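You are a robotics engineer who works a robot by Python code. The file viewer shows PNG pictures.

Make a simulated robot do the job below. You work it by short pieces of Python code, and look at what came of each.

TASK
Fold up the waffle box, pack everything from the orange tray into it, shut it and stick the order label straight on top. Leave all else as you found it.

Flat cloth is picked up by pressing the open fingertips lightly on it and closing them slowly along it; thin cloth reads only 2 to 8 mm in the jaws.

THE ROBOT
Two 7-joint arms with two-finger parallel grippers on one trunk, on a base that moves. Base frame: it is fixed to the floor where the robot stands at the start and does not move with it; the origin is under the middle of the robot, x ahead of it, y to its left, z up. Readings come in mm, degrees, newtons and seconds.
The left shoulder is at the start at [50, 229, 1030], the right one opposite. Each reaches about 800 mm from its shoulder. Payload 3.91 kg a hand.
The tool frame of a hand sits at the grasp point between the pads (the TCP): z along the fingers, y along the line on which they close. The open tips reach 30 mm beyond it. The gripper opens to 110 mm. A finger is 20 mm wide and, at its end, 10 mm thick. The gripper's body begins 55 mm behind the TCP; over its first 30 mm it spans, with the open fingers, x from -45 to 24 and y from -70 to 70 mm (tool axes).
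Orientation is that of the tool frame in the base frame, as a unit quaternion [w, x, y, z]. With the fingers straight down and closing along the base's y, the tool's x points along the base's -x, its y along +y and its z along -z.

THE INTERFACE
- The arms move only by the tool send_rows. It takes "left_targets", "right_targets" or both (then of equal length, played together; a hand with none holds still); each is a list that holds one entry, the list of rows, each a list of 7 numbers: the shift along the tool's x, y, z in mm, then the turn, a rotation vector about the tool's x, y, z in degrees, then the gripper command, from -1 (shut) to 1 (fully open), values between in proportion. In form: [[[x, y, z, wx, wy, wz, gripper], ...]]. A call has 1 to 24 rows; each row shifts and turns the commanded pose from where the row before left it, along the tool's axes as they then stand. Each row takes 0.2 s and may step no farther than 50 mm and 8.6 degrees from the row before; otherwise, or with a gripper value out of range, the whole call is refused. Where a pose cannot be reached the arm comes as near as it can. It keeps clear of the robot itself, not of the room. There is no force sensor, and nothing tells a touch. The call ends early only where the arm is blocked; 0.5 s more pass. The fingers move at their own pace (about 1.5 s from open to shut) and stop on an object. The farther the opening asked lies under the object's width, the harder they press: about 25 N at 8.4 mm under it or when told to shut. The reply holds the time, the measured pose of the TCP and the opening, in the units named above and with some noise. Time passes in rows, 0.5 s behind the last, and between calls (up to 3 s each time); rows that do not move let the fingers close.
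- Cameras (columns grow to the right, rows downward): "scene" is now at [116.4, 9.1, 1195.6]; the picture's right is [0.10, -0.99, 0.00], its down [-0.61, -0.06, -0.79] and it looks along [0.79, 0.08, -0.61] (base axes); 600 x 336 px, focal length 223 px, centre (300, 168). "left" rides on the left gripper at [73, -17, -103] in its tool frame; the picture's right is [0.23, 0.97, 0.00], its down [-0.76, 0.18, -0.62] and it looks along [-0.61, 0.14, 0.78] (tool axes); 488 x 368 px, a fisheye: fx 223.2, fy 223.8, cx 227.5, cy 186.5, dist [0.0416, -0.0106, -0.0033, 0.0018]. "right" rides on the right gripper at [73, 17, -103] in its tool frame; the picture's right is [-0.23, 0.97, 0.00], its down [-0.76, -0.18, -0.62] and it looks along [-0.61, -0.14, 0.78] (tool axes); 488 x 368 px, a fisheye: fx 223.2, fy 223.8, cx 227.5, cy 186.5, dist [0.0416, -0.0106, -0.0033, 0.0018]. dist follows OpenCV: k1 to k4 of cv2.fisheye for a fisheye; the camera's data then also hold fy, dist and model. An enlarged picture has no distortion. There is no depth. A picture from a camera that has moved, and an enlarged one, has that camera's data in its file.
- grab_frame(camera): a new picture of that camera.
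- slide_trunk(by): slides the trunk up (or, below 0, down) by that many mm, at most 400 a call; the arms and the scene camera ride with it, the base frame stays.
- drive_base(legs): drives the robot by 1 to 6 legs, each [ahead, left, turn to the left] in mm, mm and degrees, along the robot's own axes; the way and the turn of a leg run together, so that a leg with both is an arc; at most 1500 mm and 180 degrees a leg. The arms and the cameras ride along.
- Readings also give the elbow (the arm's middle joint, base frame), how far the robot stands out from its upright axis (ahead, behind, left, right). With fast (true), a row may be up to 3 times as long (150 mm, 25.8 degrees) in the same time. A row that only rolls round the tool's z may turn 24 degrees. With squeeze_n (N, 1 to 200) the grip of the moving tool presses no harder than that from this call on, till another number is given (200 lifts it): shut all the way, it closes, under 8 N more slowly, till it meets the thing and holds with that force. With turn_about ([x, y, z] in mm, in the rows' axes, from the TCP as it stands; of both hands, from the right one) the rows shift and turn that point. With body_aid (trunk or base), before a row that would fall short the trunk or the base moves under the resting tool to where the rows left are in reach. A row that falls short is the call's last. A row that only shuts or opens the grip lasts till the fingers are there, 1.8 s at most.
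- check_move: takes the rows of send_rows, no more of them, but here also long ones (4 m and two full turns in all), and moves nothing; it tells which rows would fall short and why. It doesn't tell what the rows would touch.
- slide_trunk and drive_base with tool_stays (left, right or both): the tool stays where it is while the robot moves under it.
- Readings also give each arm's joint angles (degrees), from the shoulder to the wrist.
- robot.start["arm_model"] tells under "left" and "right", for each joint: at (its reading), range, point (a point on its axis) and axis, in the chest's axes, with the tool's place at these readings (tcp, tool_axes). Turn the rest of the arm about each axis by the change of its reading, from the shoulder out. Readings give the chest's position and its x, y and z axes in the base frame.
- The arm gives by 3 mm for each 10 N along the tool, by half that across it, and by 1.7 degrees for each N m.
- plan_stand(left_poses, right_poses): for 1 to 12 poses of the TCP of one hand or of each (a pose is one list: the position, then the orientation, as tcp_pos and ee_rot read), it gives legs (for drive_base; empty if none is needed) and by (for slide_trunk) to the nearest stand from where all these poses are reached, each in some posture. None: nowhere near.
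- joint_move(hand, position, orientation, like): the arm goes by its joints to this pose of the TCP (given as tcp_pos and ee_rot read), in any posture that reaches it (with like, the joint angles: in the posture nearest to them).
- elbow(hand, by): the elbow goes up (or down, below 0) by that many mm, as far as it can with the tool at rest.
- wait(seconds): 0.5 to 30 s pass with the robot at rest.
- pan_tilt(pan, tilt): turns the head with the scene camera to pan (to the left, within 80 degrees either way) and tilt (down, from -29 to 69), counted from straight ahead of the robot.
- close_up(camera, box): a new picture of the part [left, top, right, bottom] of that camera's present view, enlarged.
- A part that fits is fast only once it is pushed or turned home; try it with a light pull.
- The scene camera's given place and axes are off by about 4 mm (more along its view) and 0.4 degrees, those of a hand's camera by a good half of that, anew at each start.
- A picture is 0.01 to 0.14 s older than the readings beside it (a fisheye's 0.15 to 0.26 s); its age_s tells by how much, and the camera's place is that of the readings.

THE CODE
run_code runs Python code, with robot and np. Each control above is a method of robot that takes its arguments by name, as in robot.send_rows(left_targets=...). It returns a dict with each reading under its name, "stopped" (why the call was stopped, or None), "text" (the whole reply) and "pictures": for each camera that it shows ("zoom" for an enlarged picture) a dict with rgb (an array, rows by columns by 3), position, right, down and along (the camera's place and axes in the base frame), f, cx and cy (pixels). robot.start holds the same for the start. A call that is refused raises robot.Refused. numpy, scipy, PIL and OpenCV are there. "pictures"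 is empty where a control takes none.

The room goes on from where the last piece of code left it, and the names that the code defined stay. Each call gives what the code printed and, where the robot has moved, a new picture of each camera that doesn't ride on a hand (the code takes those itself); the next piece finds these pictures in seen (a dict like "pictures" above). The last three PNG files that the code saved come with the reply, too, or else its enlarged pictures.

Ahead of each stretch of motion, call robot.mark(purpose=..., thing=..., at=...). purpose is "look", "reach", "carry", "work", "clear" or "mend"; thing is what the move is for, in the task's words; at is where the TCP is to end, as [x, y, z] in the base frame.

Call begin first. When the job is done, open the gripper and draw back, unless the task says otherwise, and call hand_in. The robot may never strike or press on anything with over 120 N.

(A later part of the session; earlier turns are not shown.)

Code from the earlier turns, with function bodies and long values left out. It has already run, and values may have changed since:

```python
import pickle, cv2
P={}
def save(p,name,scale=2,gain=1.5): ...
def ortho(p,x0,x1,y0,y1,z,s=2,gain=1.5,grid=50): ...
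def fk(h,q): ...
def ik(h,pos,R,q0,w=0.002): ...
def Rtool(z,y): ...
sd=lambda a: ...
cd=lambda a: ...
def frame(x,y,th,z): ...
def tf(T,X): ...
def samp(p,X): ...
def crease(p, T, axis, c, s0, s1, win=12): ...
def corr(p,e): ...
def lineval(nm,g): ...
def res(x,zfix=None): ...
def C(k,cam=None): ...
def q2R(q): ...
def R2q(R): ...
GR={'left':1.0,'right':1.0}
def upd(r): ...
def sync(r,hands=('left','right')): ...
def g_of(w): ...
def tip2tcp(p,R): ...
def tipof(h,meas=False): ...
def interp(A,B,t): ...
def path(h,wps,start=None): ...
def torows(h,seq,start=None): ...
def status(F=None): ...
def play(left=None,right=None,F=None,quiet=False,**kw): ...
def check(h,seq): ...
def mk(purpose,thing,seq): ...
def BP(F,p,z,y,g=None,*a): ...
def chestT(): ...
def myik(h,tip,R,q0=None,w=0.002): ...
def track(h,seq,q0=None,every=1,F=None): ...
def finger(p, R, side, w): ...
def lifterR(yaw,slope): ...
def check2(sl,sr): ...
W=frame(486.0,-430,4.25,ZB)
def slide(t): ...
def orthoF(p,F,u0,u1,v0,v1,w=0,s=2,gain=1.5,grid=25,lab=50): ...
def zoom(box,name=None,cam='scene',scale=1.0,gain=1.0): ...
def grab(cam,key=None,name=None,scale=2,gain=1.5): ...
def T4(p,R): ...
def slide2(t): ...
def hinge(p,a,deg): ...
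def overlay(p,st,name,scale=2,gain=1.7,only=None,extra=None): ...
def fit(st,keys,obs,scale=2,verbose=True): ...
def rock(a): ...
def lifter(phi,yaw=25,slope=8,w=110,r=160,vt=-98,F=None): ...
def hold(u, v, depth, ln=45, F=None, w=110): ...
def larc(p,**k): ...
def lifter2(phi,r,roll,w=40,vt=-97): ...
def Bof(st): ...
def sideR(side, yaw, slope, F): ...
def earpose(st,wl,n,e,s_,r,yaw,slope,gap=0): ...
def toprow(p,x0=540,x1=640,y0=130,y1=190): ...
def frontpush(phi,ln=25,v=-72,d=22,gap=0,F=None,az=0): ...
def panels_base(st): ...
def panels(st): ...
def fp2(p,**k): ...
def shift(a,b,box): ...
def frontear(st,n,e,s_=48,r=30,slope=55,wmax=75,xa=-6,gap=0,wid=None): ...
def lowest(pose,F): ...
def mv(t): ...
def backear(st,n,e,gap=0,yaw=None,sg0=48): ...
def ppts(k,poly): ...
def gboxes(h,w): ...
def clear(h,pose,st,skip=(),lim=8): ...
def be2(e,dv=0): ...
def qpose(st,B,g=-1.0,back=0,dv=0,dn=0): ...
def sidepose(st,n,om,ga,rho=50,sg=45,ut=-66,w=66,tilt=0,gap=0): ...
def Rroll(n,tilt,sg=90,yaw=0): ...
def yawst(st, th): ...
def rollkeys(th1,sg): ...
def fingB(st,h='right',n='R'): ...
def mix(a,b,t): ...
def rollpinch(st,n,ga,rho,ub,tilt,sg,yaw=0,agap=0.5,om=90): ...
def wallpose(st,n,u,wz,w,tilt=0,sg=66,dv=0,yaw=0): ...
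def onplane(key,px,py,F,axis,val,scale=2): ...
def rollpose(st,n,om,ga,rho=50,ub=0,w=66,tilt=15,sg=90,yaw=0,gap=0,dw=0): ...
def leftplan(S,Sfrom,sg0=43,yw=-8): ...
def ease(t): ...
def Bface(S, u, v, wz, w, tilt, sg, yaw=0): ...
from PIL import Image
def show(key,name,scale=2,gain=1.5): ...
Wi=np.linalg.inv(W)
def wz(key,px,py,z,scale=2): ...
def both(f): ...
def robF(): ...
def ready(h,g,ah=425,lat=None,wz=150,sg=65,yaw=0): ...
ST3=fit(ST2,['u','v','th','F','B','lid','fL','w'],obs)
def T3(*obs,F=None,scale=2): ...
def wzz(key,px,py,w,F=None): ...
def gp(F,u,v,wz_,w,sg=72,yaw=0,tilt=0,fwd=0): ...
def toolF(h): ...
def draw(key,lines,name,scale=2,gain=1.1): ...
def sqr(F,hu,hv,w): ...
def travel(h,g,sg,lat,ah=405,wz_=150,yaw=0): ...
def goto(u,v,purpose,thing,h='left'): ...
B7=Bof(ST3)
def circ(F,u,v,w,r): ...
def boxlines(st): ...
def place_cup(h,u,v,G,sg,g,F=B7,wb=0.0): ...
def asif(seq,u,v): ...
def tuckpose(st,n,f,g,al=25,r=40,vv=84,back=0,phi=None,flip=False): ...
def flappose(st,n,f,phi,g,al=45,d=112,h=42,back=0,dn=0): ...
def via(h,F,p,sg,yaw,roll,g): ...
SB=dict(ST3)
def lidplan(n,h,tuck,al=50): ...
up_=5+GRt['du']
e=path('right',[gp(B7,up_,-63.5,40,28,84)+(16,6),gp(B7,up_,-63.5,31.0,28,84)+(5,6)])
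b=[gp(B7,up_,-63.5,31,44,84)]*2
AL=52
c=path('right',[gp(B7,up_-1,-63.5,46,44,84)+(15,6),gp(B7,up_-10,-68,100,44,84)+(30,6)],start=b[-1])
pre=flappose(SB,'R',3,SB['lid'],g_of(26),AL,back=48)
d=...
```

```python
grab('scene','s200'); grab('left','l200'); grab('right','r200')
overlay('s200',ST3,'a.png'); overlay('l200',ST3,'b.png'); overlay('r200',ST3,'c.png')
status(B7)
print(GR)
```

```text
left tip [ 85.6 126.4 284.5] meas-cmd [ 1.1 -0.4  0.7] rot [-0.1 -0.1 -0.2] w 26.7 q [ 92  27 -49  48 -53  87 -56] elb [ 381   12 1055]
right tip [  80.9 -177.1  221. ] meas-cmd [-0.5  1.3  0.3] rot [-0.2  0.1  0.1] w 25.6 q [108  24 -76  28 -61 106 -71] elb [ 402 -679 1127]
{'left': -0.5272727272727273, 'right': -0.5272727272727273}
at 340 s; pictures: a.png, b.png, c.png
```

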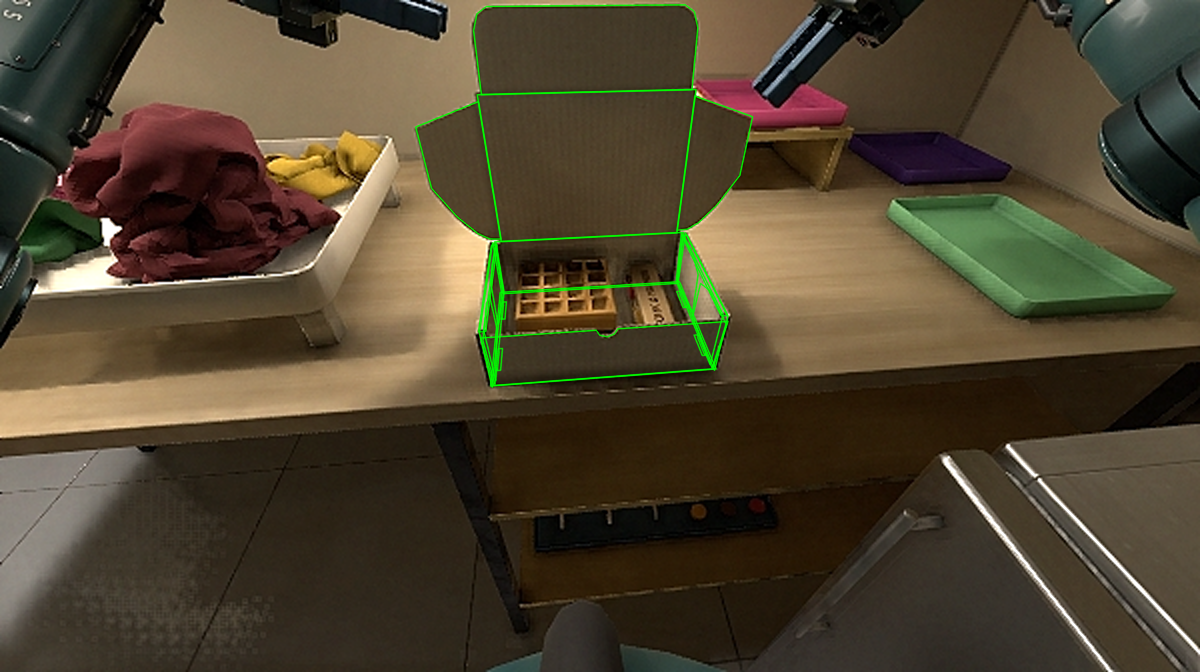

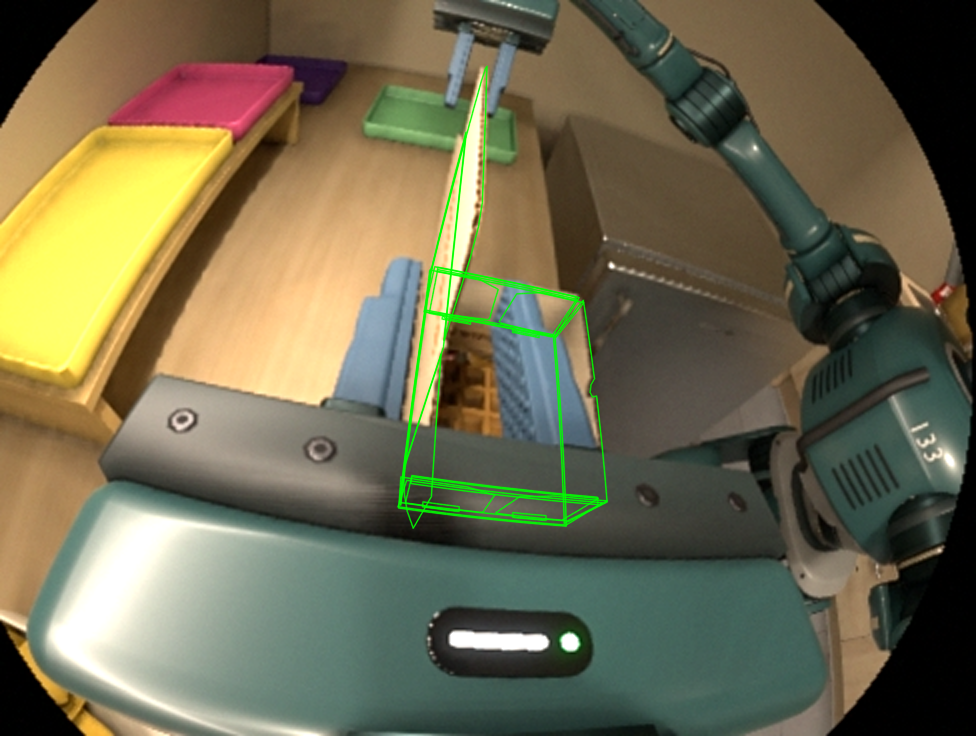

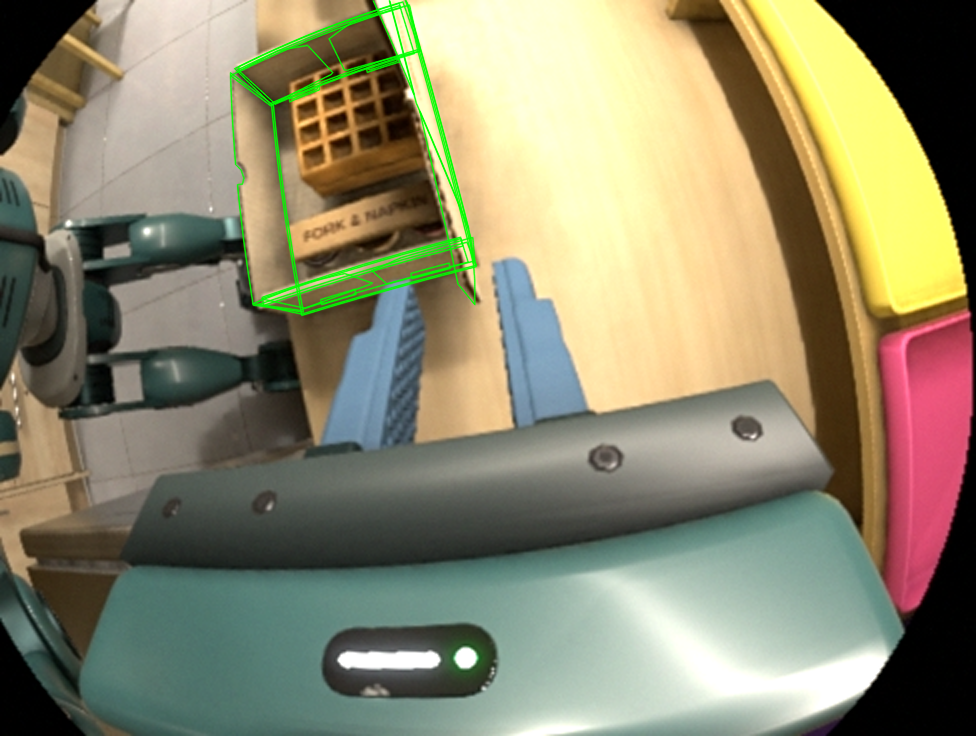

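```python
g26=g_of(26)
sl1=path('left',[tuckpose(SB,'L',0,g26,al=18,back=0,flip=True)+(16,)])
sr1=path('right',[flappose(SB,'R',3,SB['lid'],g26,AL,back=0)+(16,)])
print(len(sl1),len(sr1),AL)
fold=[tuckpose(SB,'L',f,-1,al=18,flip=True) for f in np.arange(5,116,5)]
for f in (0,30,60,90,115):
    p=tuckpose(SB,'L',f,g_of(3),al=18,flip=True)
    print(f,clear('left',p,dict(SB,tuck=f),skip=(('tuck','tip'),),lim=15), tf(Wi,p[0]).round(), lowest(p,W))
check2(sl1+fold,sr1)
track('left',sl1+fold,every=4);
```

```text
3 3 52
0 ['tuck/fin+:9.0', 'tuck/fin-:9.0'] [184. 144. 270.] (np.float64(260.3), np.float64(256.9))
30 ['tuck/fin+:9.0', 'tuck/fin-:9.0'] [164. 144. 264.] (np.float64(250.3), np.float64(235.7))
60 ['tuck/fin+:9.0', 'tuck/fin-:9.0'] [150. 144. 250.] (np.float64(234.8), np.float64(197.2))
90 ['tuck/fin+:9.0', 'tuck/fin-:9.0'] [144. 144. 229.] (np.float64(217.9), np.float64(166.8))
115 ['tuck/fin+:9.0', 'tuck/fin-:9.0', 'fL/body:6.5'] [148. 144. 213.] (np.float64(198.1), np.float64(117.9))
every row is in reach
0 0.0 [ 91  26 -49  50 -53  84 -55] elb [-71 446 199] wr [182 382 347]
4 0.0 [ 87  28 -49  61 -57  76 -59] elb [-73 453 180] wr [164 353 336]
8 0.0 [ 82  33 -46  75 -62  67 -71] elb [-87 478 155] wr [129 353 323]
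12 0.0 [ 75  36 -42  86 -66  58 -86] elb [-101  496  127] wr [100 353 298]
16 0.0 [  67   38  -38   93  -69   51 -104] elb [-115  503   95] wr [ 82 353 266]
20 0.0 [  58   36  -33   96  -70   46 -127] elb [-126  498   60] wr [ 76 353 229]
24 0.0 [  51   31  -27   95  -68   47 -154] elb [-134  478   24] wr [ 83 353 192]
25 0.0 [  50   30  -25   94  -67   48 -161] elb [-135  470   17] wr [ 86 353 183]
at 340 s; pictures: scene
```

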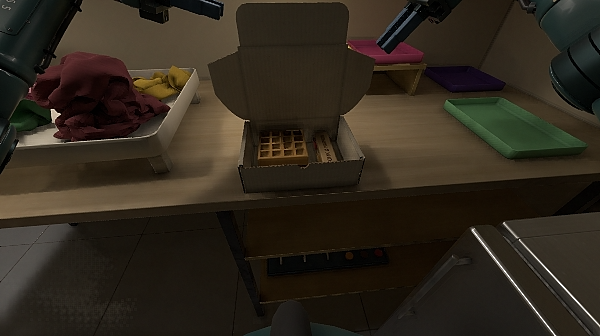

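```python
mk('reach','waffle box lid tuck and side flap',sl1)
pl=tuckpose(SB,'L',0,-1,al=18,flip=True); pr=flappose(SB,'R',3,SB['lid'],-1,AL)
ok=play(sl1+[pl],sr1+[pr],F=B7)
grab('left','l201'); grab('right','r201'); grab('scene','s201')
overlay('s201',ST3,'a.png'); save(P['l201'],'b.png',2,1.5); save(P['r201'],'c.png',2,1.5)
```

```text
left tip [ 85.2  83.2 271.2] meas-cmd [ 0.5 -0.8  1.3] rot [-0.  -0.1 -0.3] w 1.8 q [ 90  24 -50  52 -54  81 -54] elb [ 387   -2 1048]
right tip [  82.7 -148.4  183.3] meas-cmd [-0.7  0.5  0.4] rot [-0.2  0.2  0.1] w 2.3 q [103  27 -76  41 -61  98 -66] elb [ 403 -697 1101]
at 342 s; pictures: scene, a.png, b.png, c.png
```

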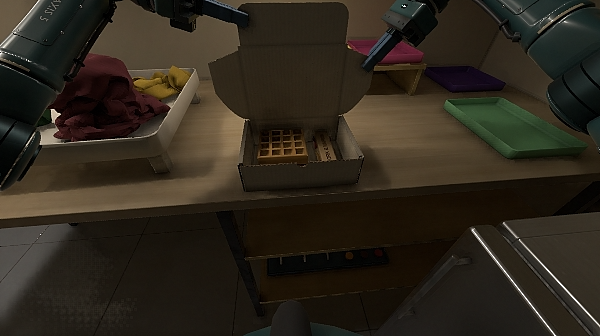

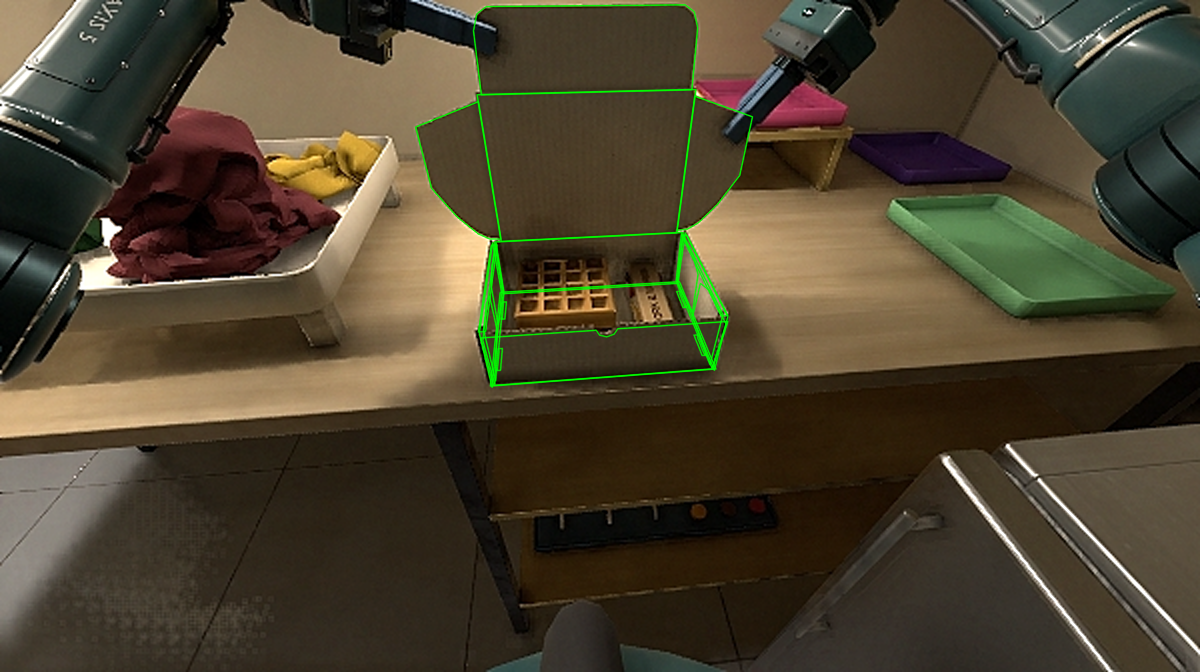

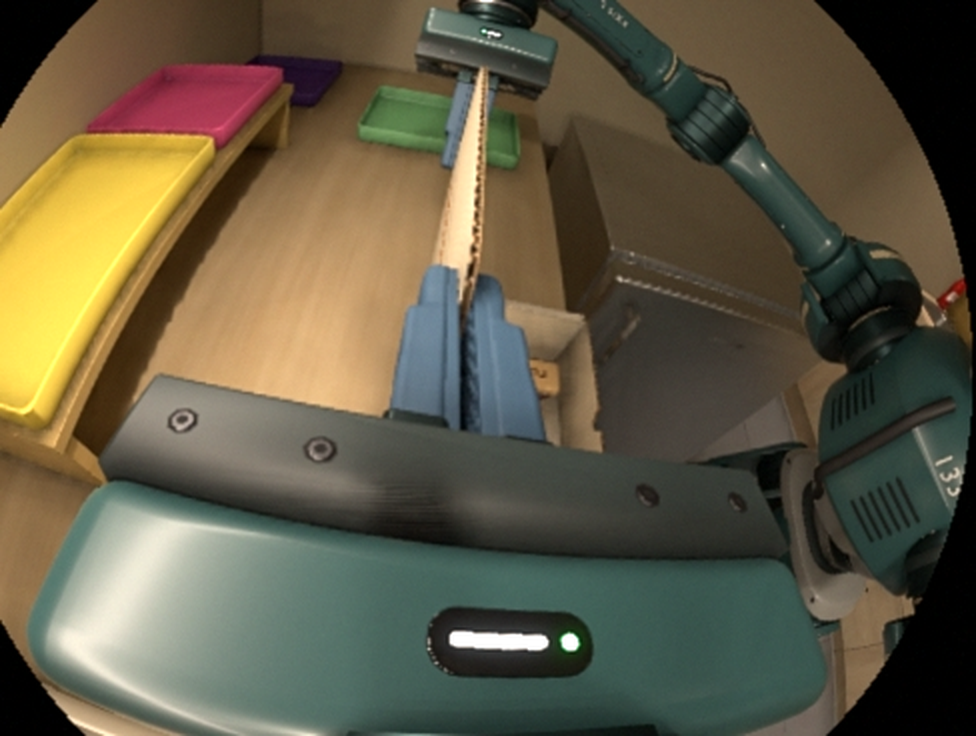

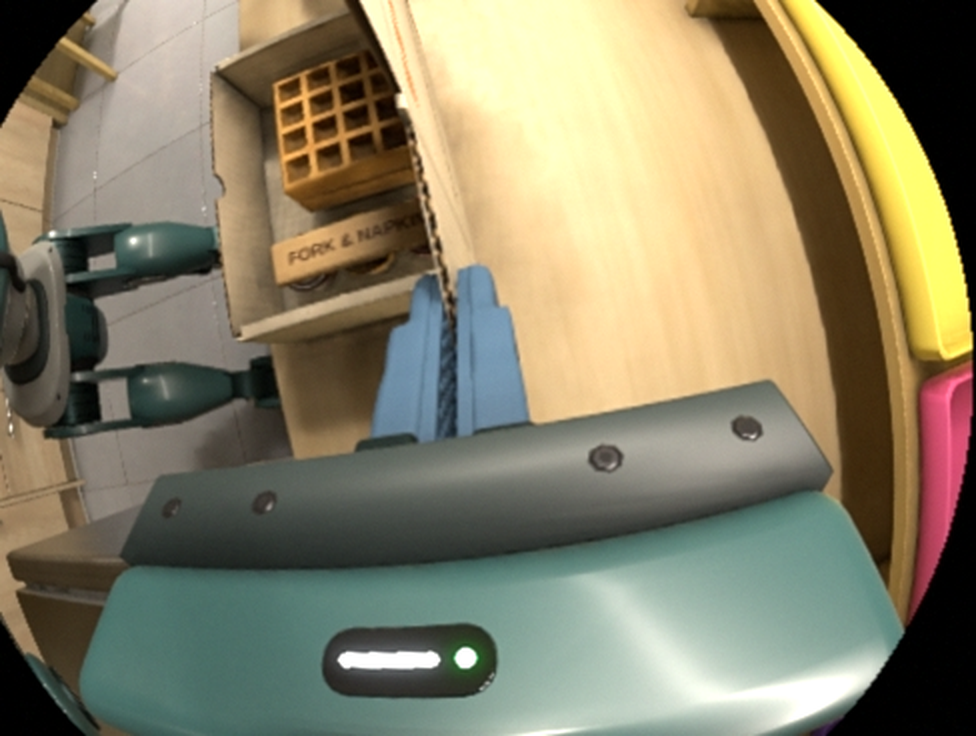

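```python
fold=[tuckpose(SB,'L',f,-1,al=18,flip=True) for f in np.arange(7,64,7)]
mk('work','waffle box lid tuck',[tuckpose(SB,'L',115,-1,al=18,flip=True)])
ok=play(fold,None,F=B7)
grab('right','r202'); grab('scene','s202')
overlay('s202',dict(SB,tuck=63),'a.png'); overlay('r202',dict(SB,tuck=63),'c.png')
```

```text
left tip [ 50.   82.1 248.2] meas-cmd [ 0.8 -1.9  0.5] rot [-0.   0.1 -0.3] w 2.1 q [ 70  37 -40  90 -68  54 -97] elb [342  58 960]
right tip [  83.6 -147.5  183. ] meas-cmd [0.2 1.4 0.2] rot [-0.1 -0.2 -0. ] w 2.2 q [103  28 -76  42 -61  98 -66] elb [ 402 -699 1100]
at 344 s; pictures: scene, a.png, c.png
```

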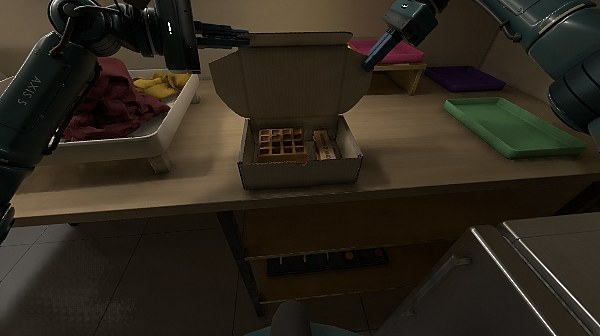

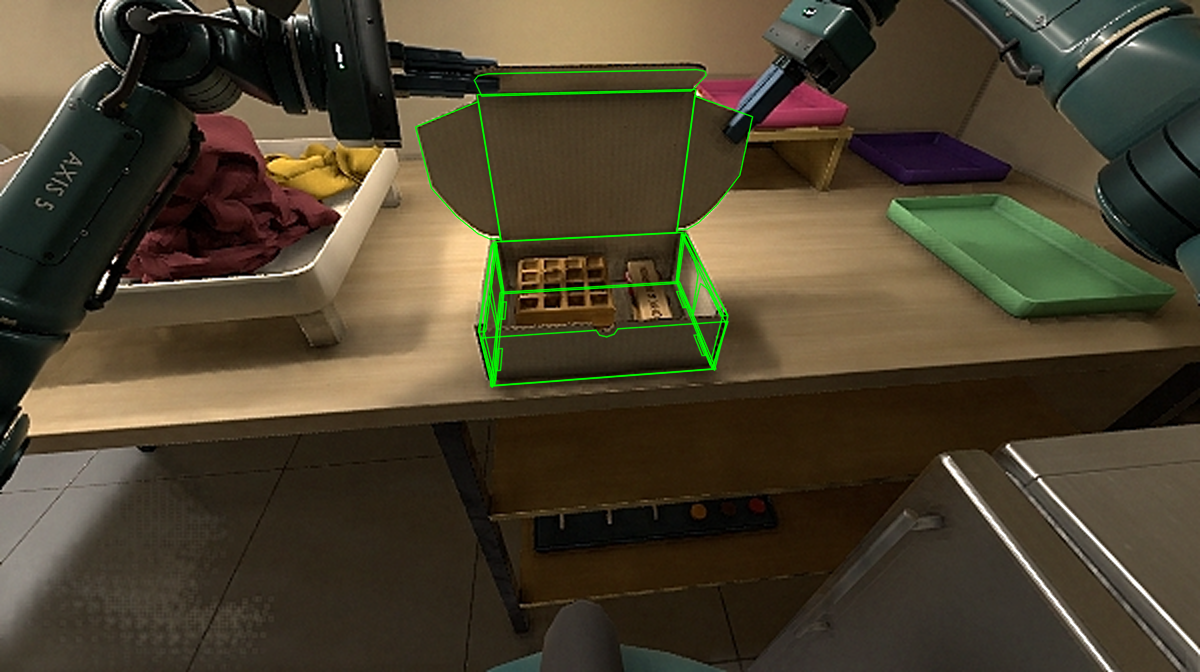

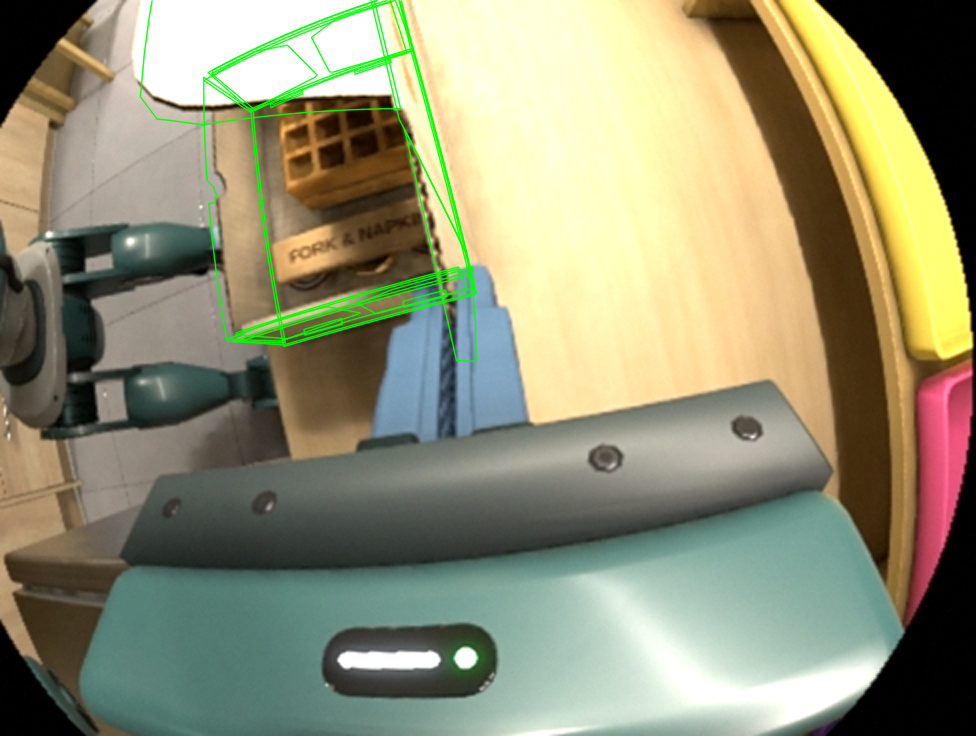

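```python
P['z202']=zoom([215,100,385,205],'z.png','scene',1,1.7)
overlay('z202',dict(SB,tuck=63),'a.png',scale=2 if P['z202']['rgb'].shape[1]<700 else 1)
print(P['z202']['rgb'].shape)
```

```text
(336, 600, 3)
at 344 s; pictures: z.png, a.png
```

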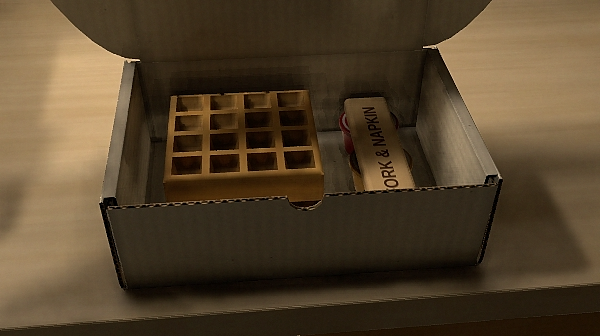

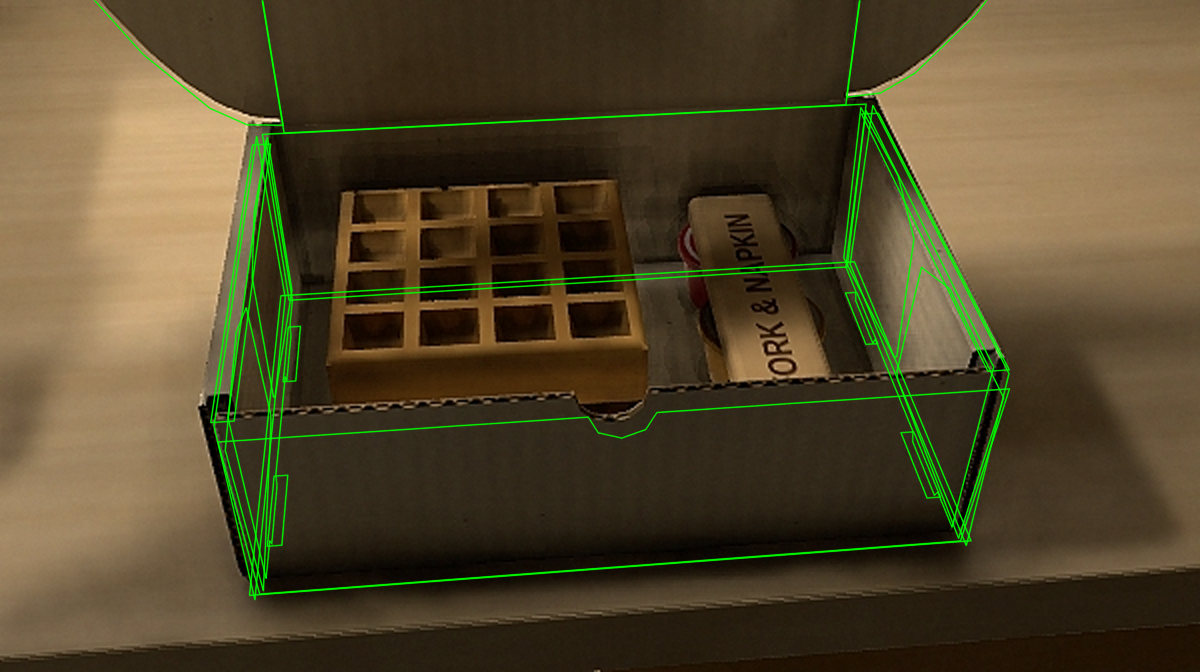

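```python
def crop(k,box,s=6,gain=2.2):
    a=P[k]['rgb'][box[1]:box[3],box[0]:box[2]].astype(float)*gain
    return cv2.resize(np.clip(a,0,255).astype(np.uint8),None,fx=s,fy=s,interpolation=cv2.INTER_CUBIC)
bx=[225,105,375,200]
a=crop('s201',bx,5); b=crop('s202',bx,5)
Image.fromarray(np.concatenate([a,b],1)).save('a.png')
g=np.stack([a.mean(2),b.mean(2),b.mean(2)],2).astype(np.uint8)
Image.fromarray(cv2.resize(g,None,fx=1.6,fy=1.6)).save('b.png')
```

```text
at 344 s; pictures: a.png, b.png
```

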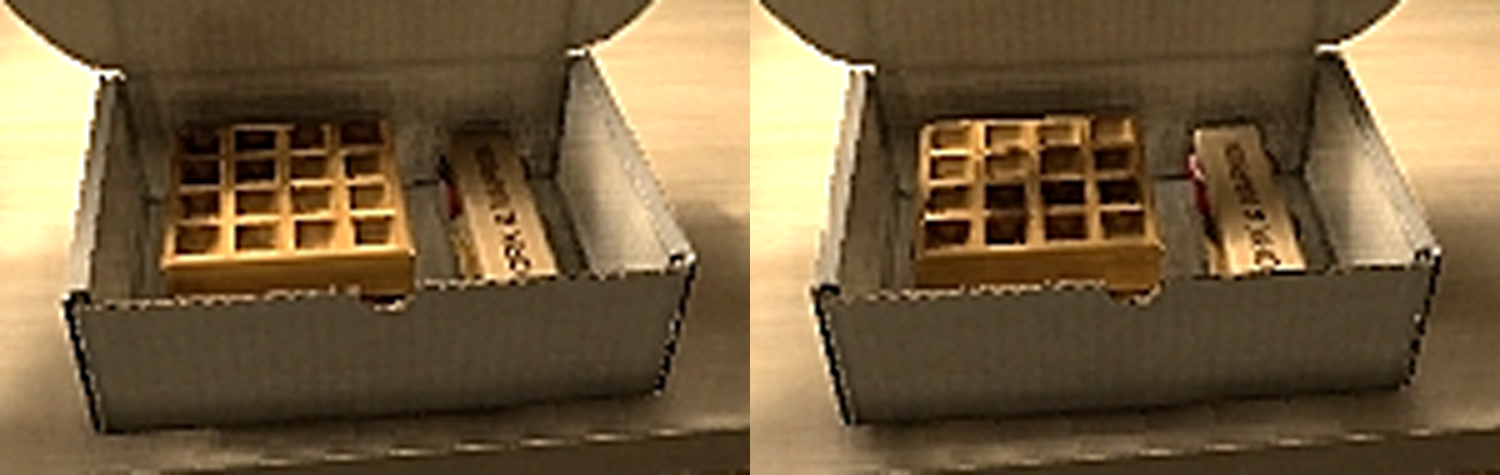

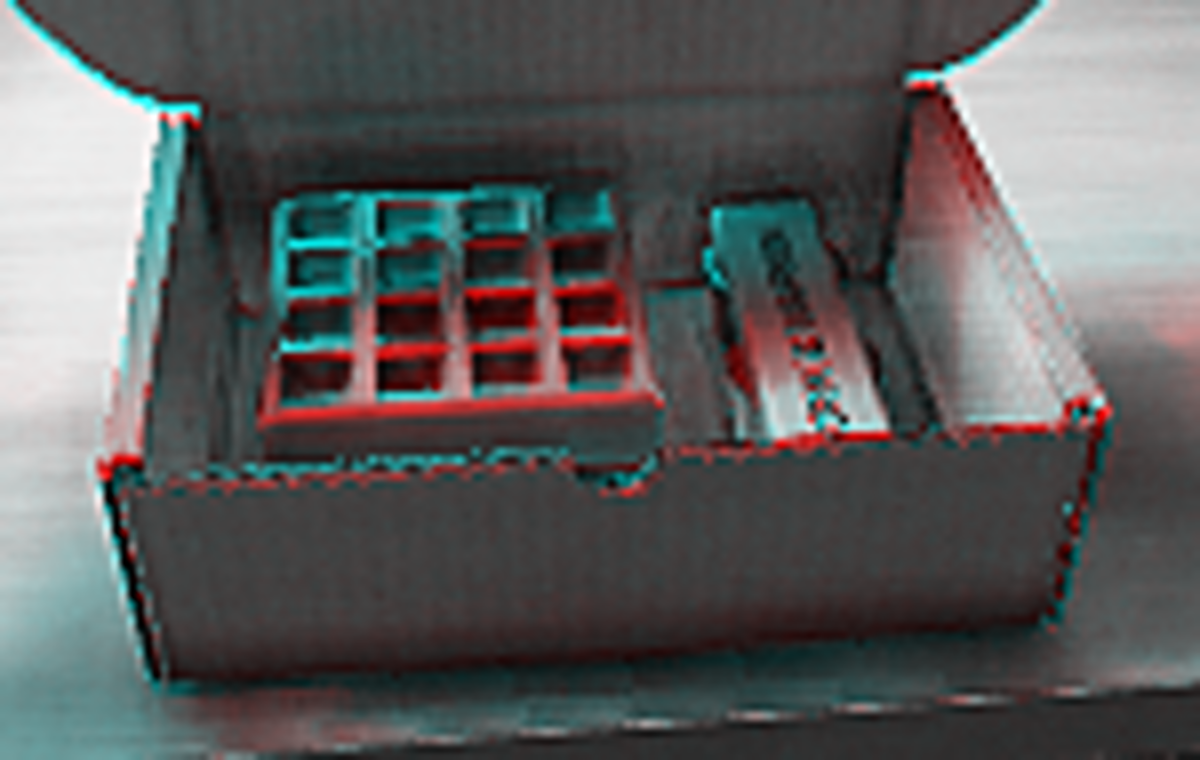

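```python
def tcorr(pose,f,k=1):
    du=-2.0*sd(f)+1.3*(1-cd(f)); dw=-(2.0*(1-cd(f))+1.3*sd(f))
    return (pose[0]+k*B7[:3,:3]@np.array([du,0,dw]),pose[1],pose[2])
fs=np.linspace(63,116,9)[1:]
fold2=[tcorr(tuckpose(SB,'L',f,-1,al=18,flip=True),f,min(1,(i+1)/3)) for i,f in enumerate(fs)]
fold2+=[fold2[-1]]
rel=path('left',[tcorr(tuckpose(SB,'L',100,g_of(18),al=18,flip=True),100)+(10,7),tcorr(tuckpose(SB,'L',78,g26,al=18,flip=True,back=8),78)+(10,7.5),tcorr(tuckpose(SB,'L',60,g26,al=18,flip=True,back=45),60)+(15,7.5)],start=fold2[-1])
pre=flappose(SB,'L',4,SB['lid'],g26,AL,back=48)
mid=interp(rel[-1],pre,0.5); mid=(mid[0]+B7[:3,:3]@np.array([0,18,12]),mid[1],mid[2])
go=path('left',[mid+(30,8),pre+(30,8)],start=rel[-1])
print(len(fold2),len(rel),len(go))
for i,p in enumerate(rel+go):
    print(i,tf(np.linalg.inv(B7),p[0]).round(),clear('left',p,dict(SB,tuck=57 if i>4 else [108,100,92,85,78][i]),lim=10))
check('left',fold2+rel+go)
track('left',fold2+rel+go,every=3);
```

```text
9 9 10
0 [ 48.  84. 212.] ['tuck/tip+:6.8', 'tuck/tip-:-4.5', 'tuck/fin-:9.3']
1 [ 47.  84. 215.] ['tuck/tip-:-4.1', 'tuck/fin-:9.3']
2 [ 45.  84. 219.] ['tuck/tip-:-3.5', 'tuck/fin-:9.4']
3 [ 44.  87. 224.] ['tuck/tip-:-1.5']
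4 [ 43.  89. 230.] ['tuck/tip-:0.4']
5 [ 43.  92. 235.] ['tuck/tip-:-5.9']
6 [ 41. 103. 242.] ['tuck/tip-:-0.3']
7 [ 39. 115. 248.] []
8 [ 37. 127. 254.] []
9 [ 41. 136. 253.] []
10 [ 46. 144. 252.] []
11 [ 50. 153. 251.] []
12 [ 54. 162. 250.] []
13 [ 59. 171. 249.] []
14 [ 63. 172. 244.] []
15 [ 67. 174. 238.] []
16 [ 72. 175. 232.] []
17 [ 76. 177. 226.] []
18 [ 80. 178. 221.] []
left every row is in reach
0 0.0 [  67   38  -38   93  -69   51 -104] elb [-115  503   95] wr [ 82 353 266]
3 0.0 [  58   36  -33   96  -70   46 -126] elb [-127  498   58] wr [ 75 353 226]
6 0.0 [  50   31  -27   95  -68   47 -154] elb [-135  478   23] wr [ 82 353 189]
9 0.0 [  50   31  -26   95  -68   47 -156] elb [-135  476   21] wr [ 83 353 187]
12 0.0 [  56   36  -31   96  -70   47 -131] elb [-130  497   52] wr [ 75 355 221]
15 0.0 [  64   40  -35   95  -68   52 -107] elb [-126  514   88] wr [ 74 372 262]
18 0.0 [ 72  44 -38  90 -65  61 -89] elb [-126  529  123] wr [ 77 400 303]
21 0.0 [ 83  43 -46  82 -68  74 -71] elb [-117  525  167] wr [ 91 408 350]
24 0.0 [ 93  38 -53  69 -71  87 -59] elb [-99 499 205] wr [122 396 380]
27 0.0 [100  28 -60  50 -73 101 -51] elb [-79 451 240] wr [167 373 394]
at 344 s; pictures: scene
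```

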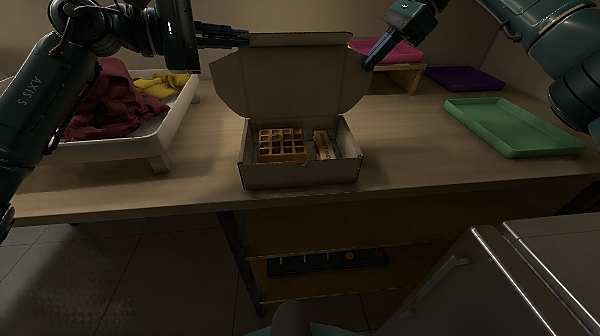

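```python
ok=play(fold2,None,F=B7)
grab('right','r203'); grab('scene','s203')
overlay('s203',dict(SB,tuck=116),'a.png'); overlay('r203',dict(SB,tuck=116),'c.png',gain=1.1)
```

```text
left tip [ 50.   83.2 212.1] meas-cmd [ 0.6 -0.8  4.1] rot [-0.1 -0.5 -0.2] w 1.7 q [  49   29  -24   93  -66   48 -164] elb [318  24 868]
right tip [  84.  -146.5  182.9] meas-cmd [0.6 2.4 0.1] rot [-0.1 -0.2 -0. ] w 2.2 q [103  28 -76  42 -61  98 -66] elb [ 402 -699 1100]
at 346 s; pictures: scene, a.png, c.png
```

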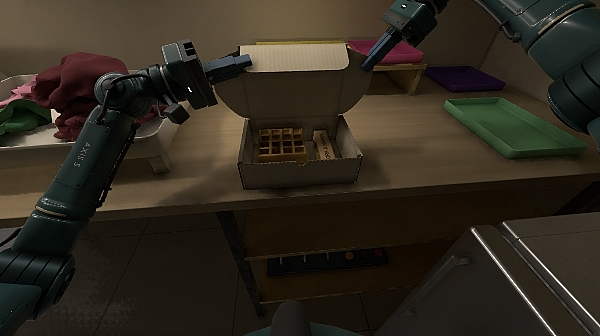

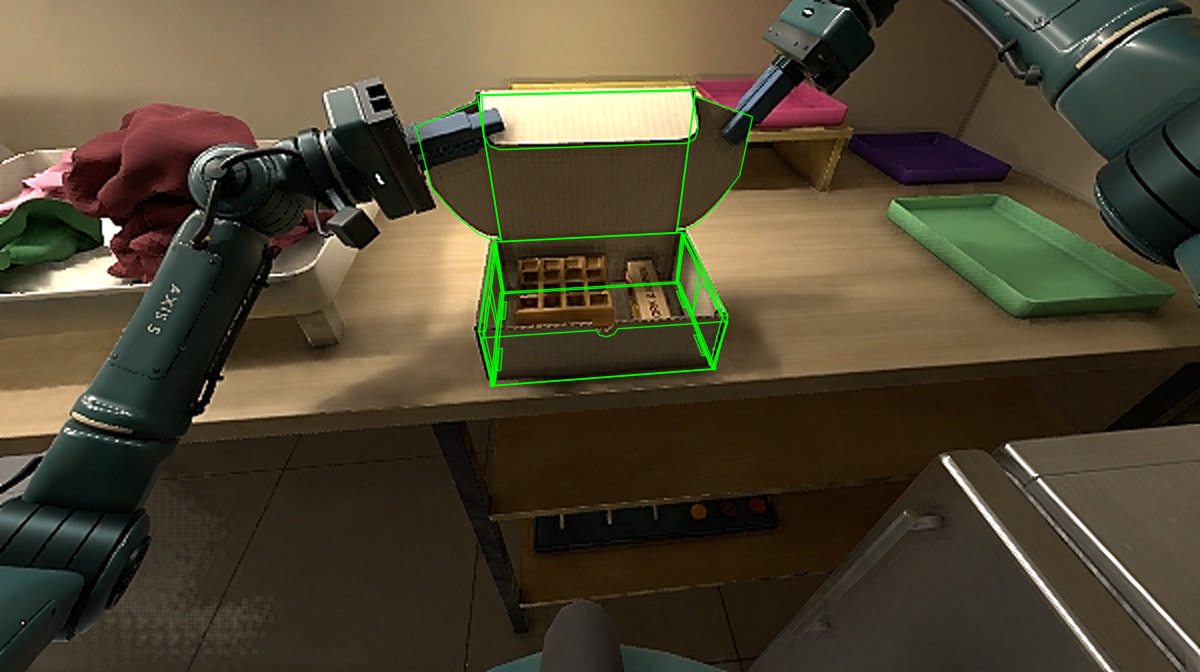

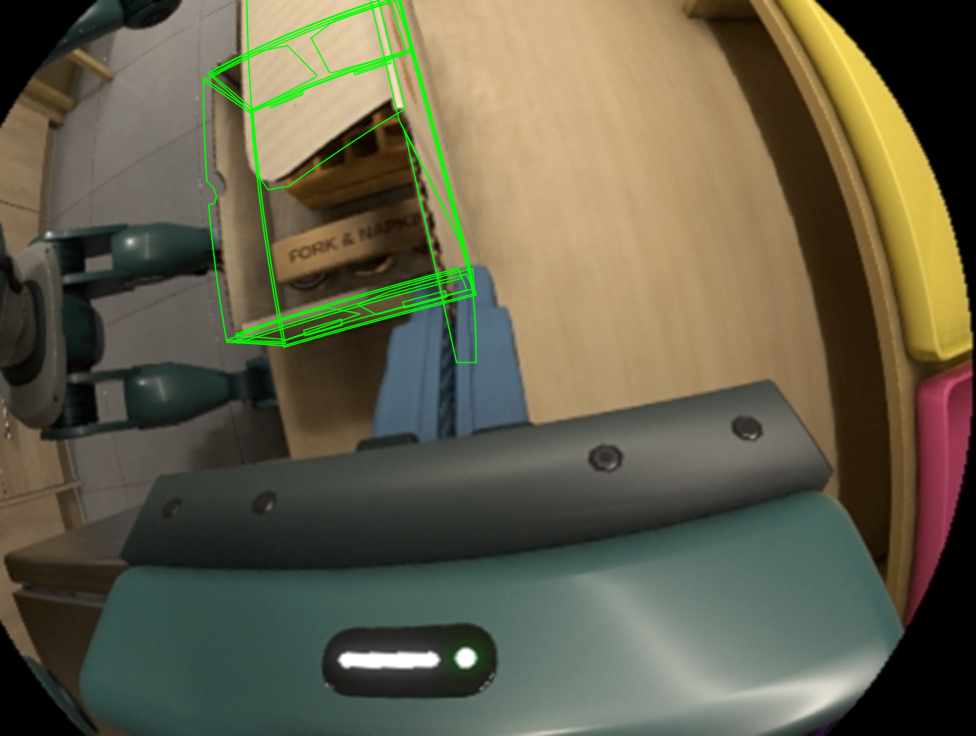

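```python
rel=path('left',[tuckpose(SB,'L',101,g_of(18),al=18,flip=True)+(10,7.6),tuckpose(SB,'L',79,g26,al=18,flip=True,back=8)+(10,7.6),tuckpose(SB,'L',62,g26,al=18,flip=True,back=45)+(15,7.6)])
go=path('left',[mid+(30,8),pre+(30,8)],start=rel[-1])
check('left',rel+go)
mk('clear','waffle box lid tuck',rel)
ok=play(rel,None,F=B7,quiet=True)
grab('right','r204'); grab('scene','s204'); grab('left','l204')
overlay('s204',dict(SB,tuck=57),'a.png'); overlay('r204',dict(SB,tuck=57),'c.png',gain=1.1); overlay('l204',dict(SB,tuck=57),'b.png',gain=1.3); status(B7)
```

```text
left every row is in reach
left tip [ 37.9 127.7 258.2] meas-cmd [0.7 0.9 3.5] rot [-0.  -0.2  0. ] w 26.0 q [ 69  43 -37  92 -63  57 -98] elb [320  87 963]
right tip [  83.8 -146.9  182.9] meas-cmd [0.5 2.  0. ] rot [-0.1  0.  -0. ] w 2.2 q [103  27 -76  41 -61  98 -66] elb [ 403 -698 1099]
at 349 s; pictures: scene, a.png, c.png, b.png
```

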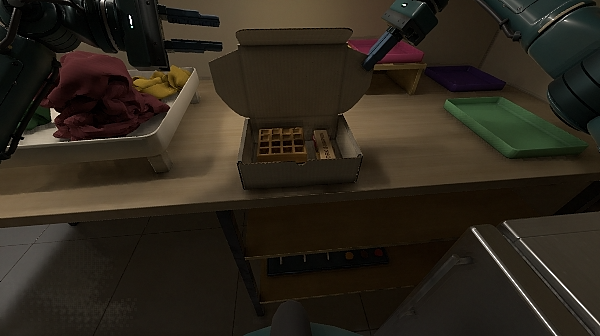

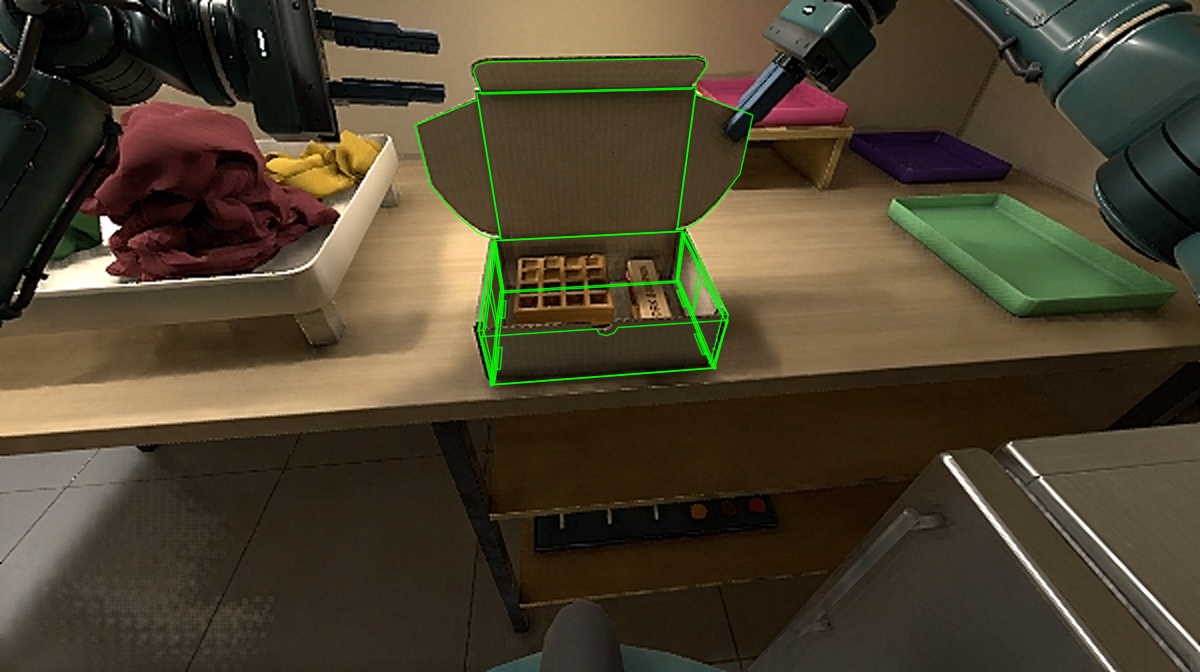

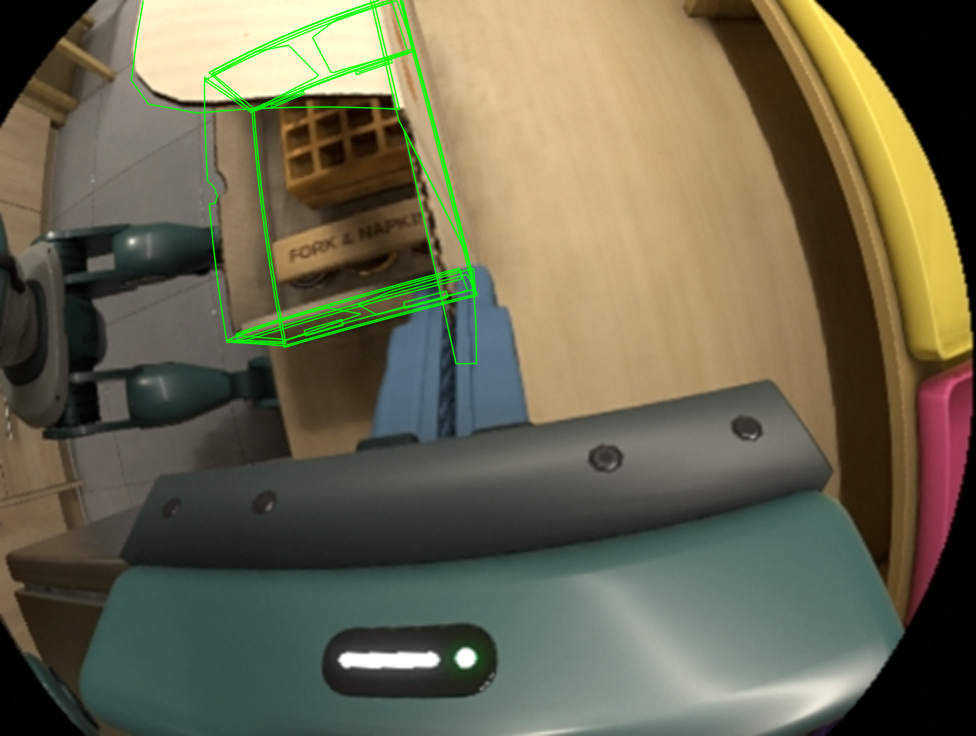

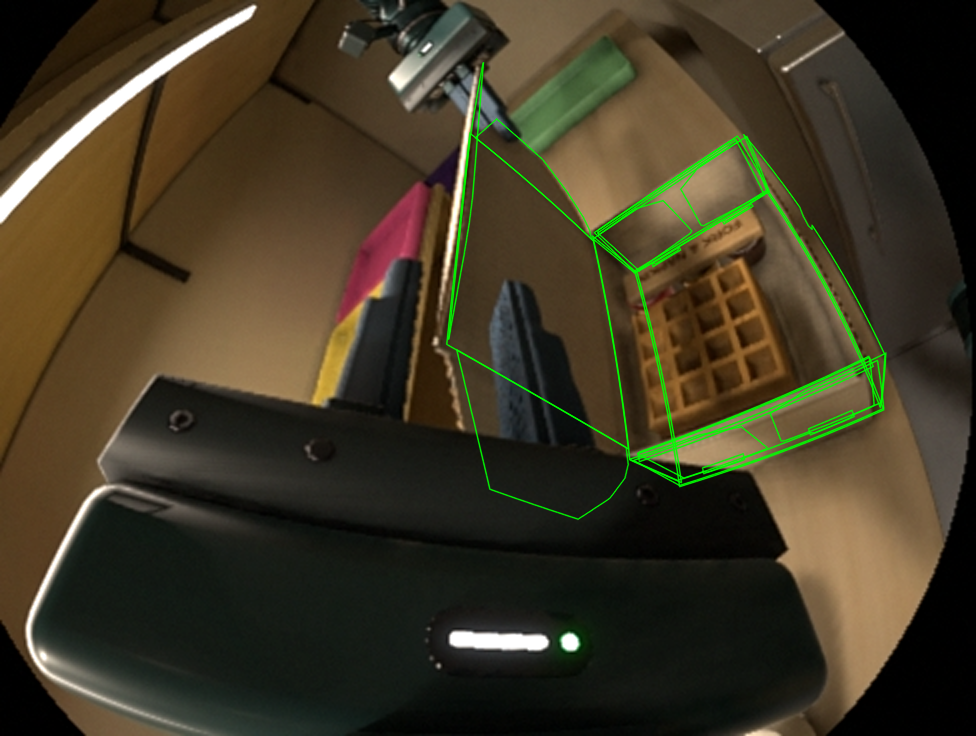

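```python
mk('reach','waffle box lid left flap',go)
ok=play(go+[go[-1]],None,F=B7)
grab('right','r205'); grab('scene','s205'); grab('left','l205')
P['z205']=zoom([200,20,400,205],None,'scene',1,1.7)
overlay('z205',dict(SB,tuck=57),'a.png'); overlay('r205',dict(SB,tuck=57),'c.png',gain=1.1); overlay('l205',dict(SB,tuck=57),'b.png',gain=1.3)
```

```text
left tip [ 82.7 178.1 221.1] meas-cmd [ 2.5 -0.3  0.4] rot [-0.   0.2  0. ] w 26.0 q [101  27 -62  48 -71 101 -52] elb [ 375   12 1096]
right tip [  83.8 -146.8  182.9] meas-cmd [0.5 2.1 0. ] rot [-0.1  0.  -0. ] w 2.2 q [103  27 -76  41 -61  98 -66] elb [ 403 -698 1099]
at 351 s; pictures: scene, a.png, c.png, b.png
```

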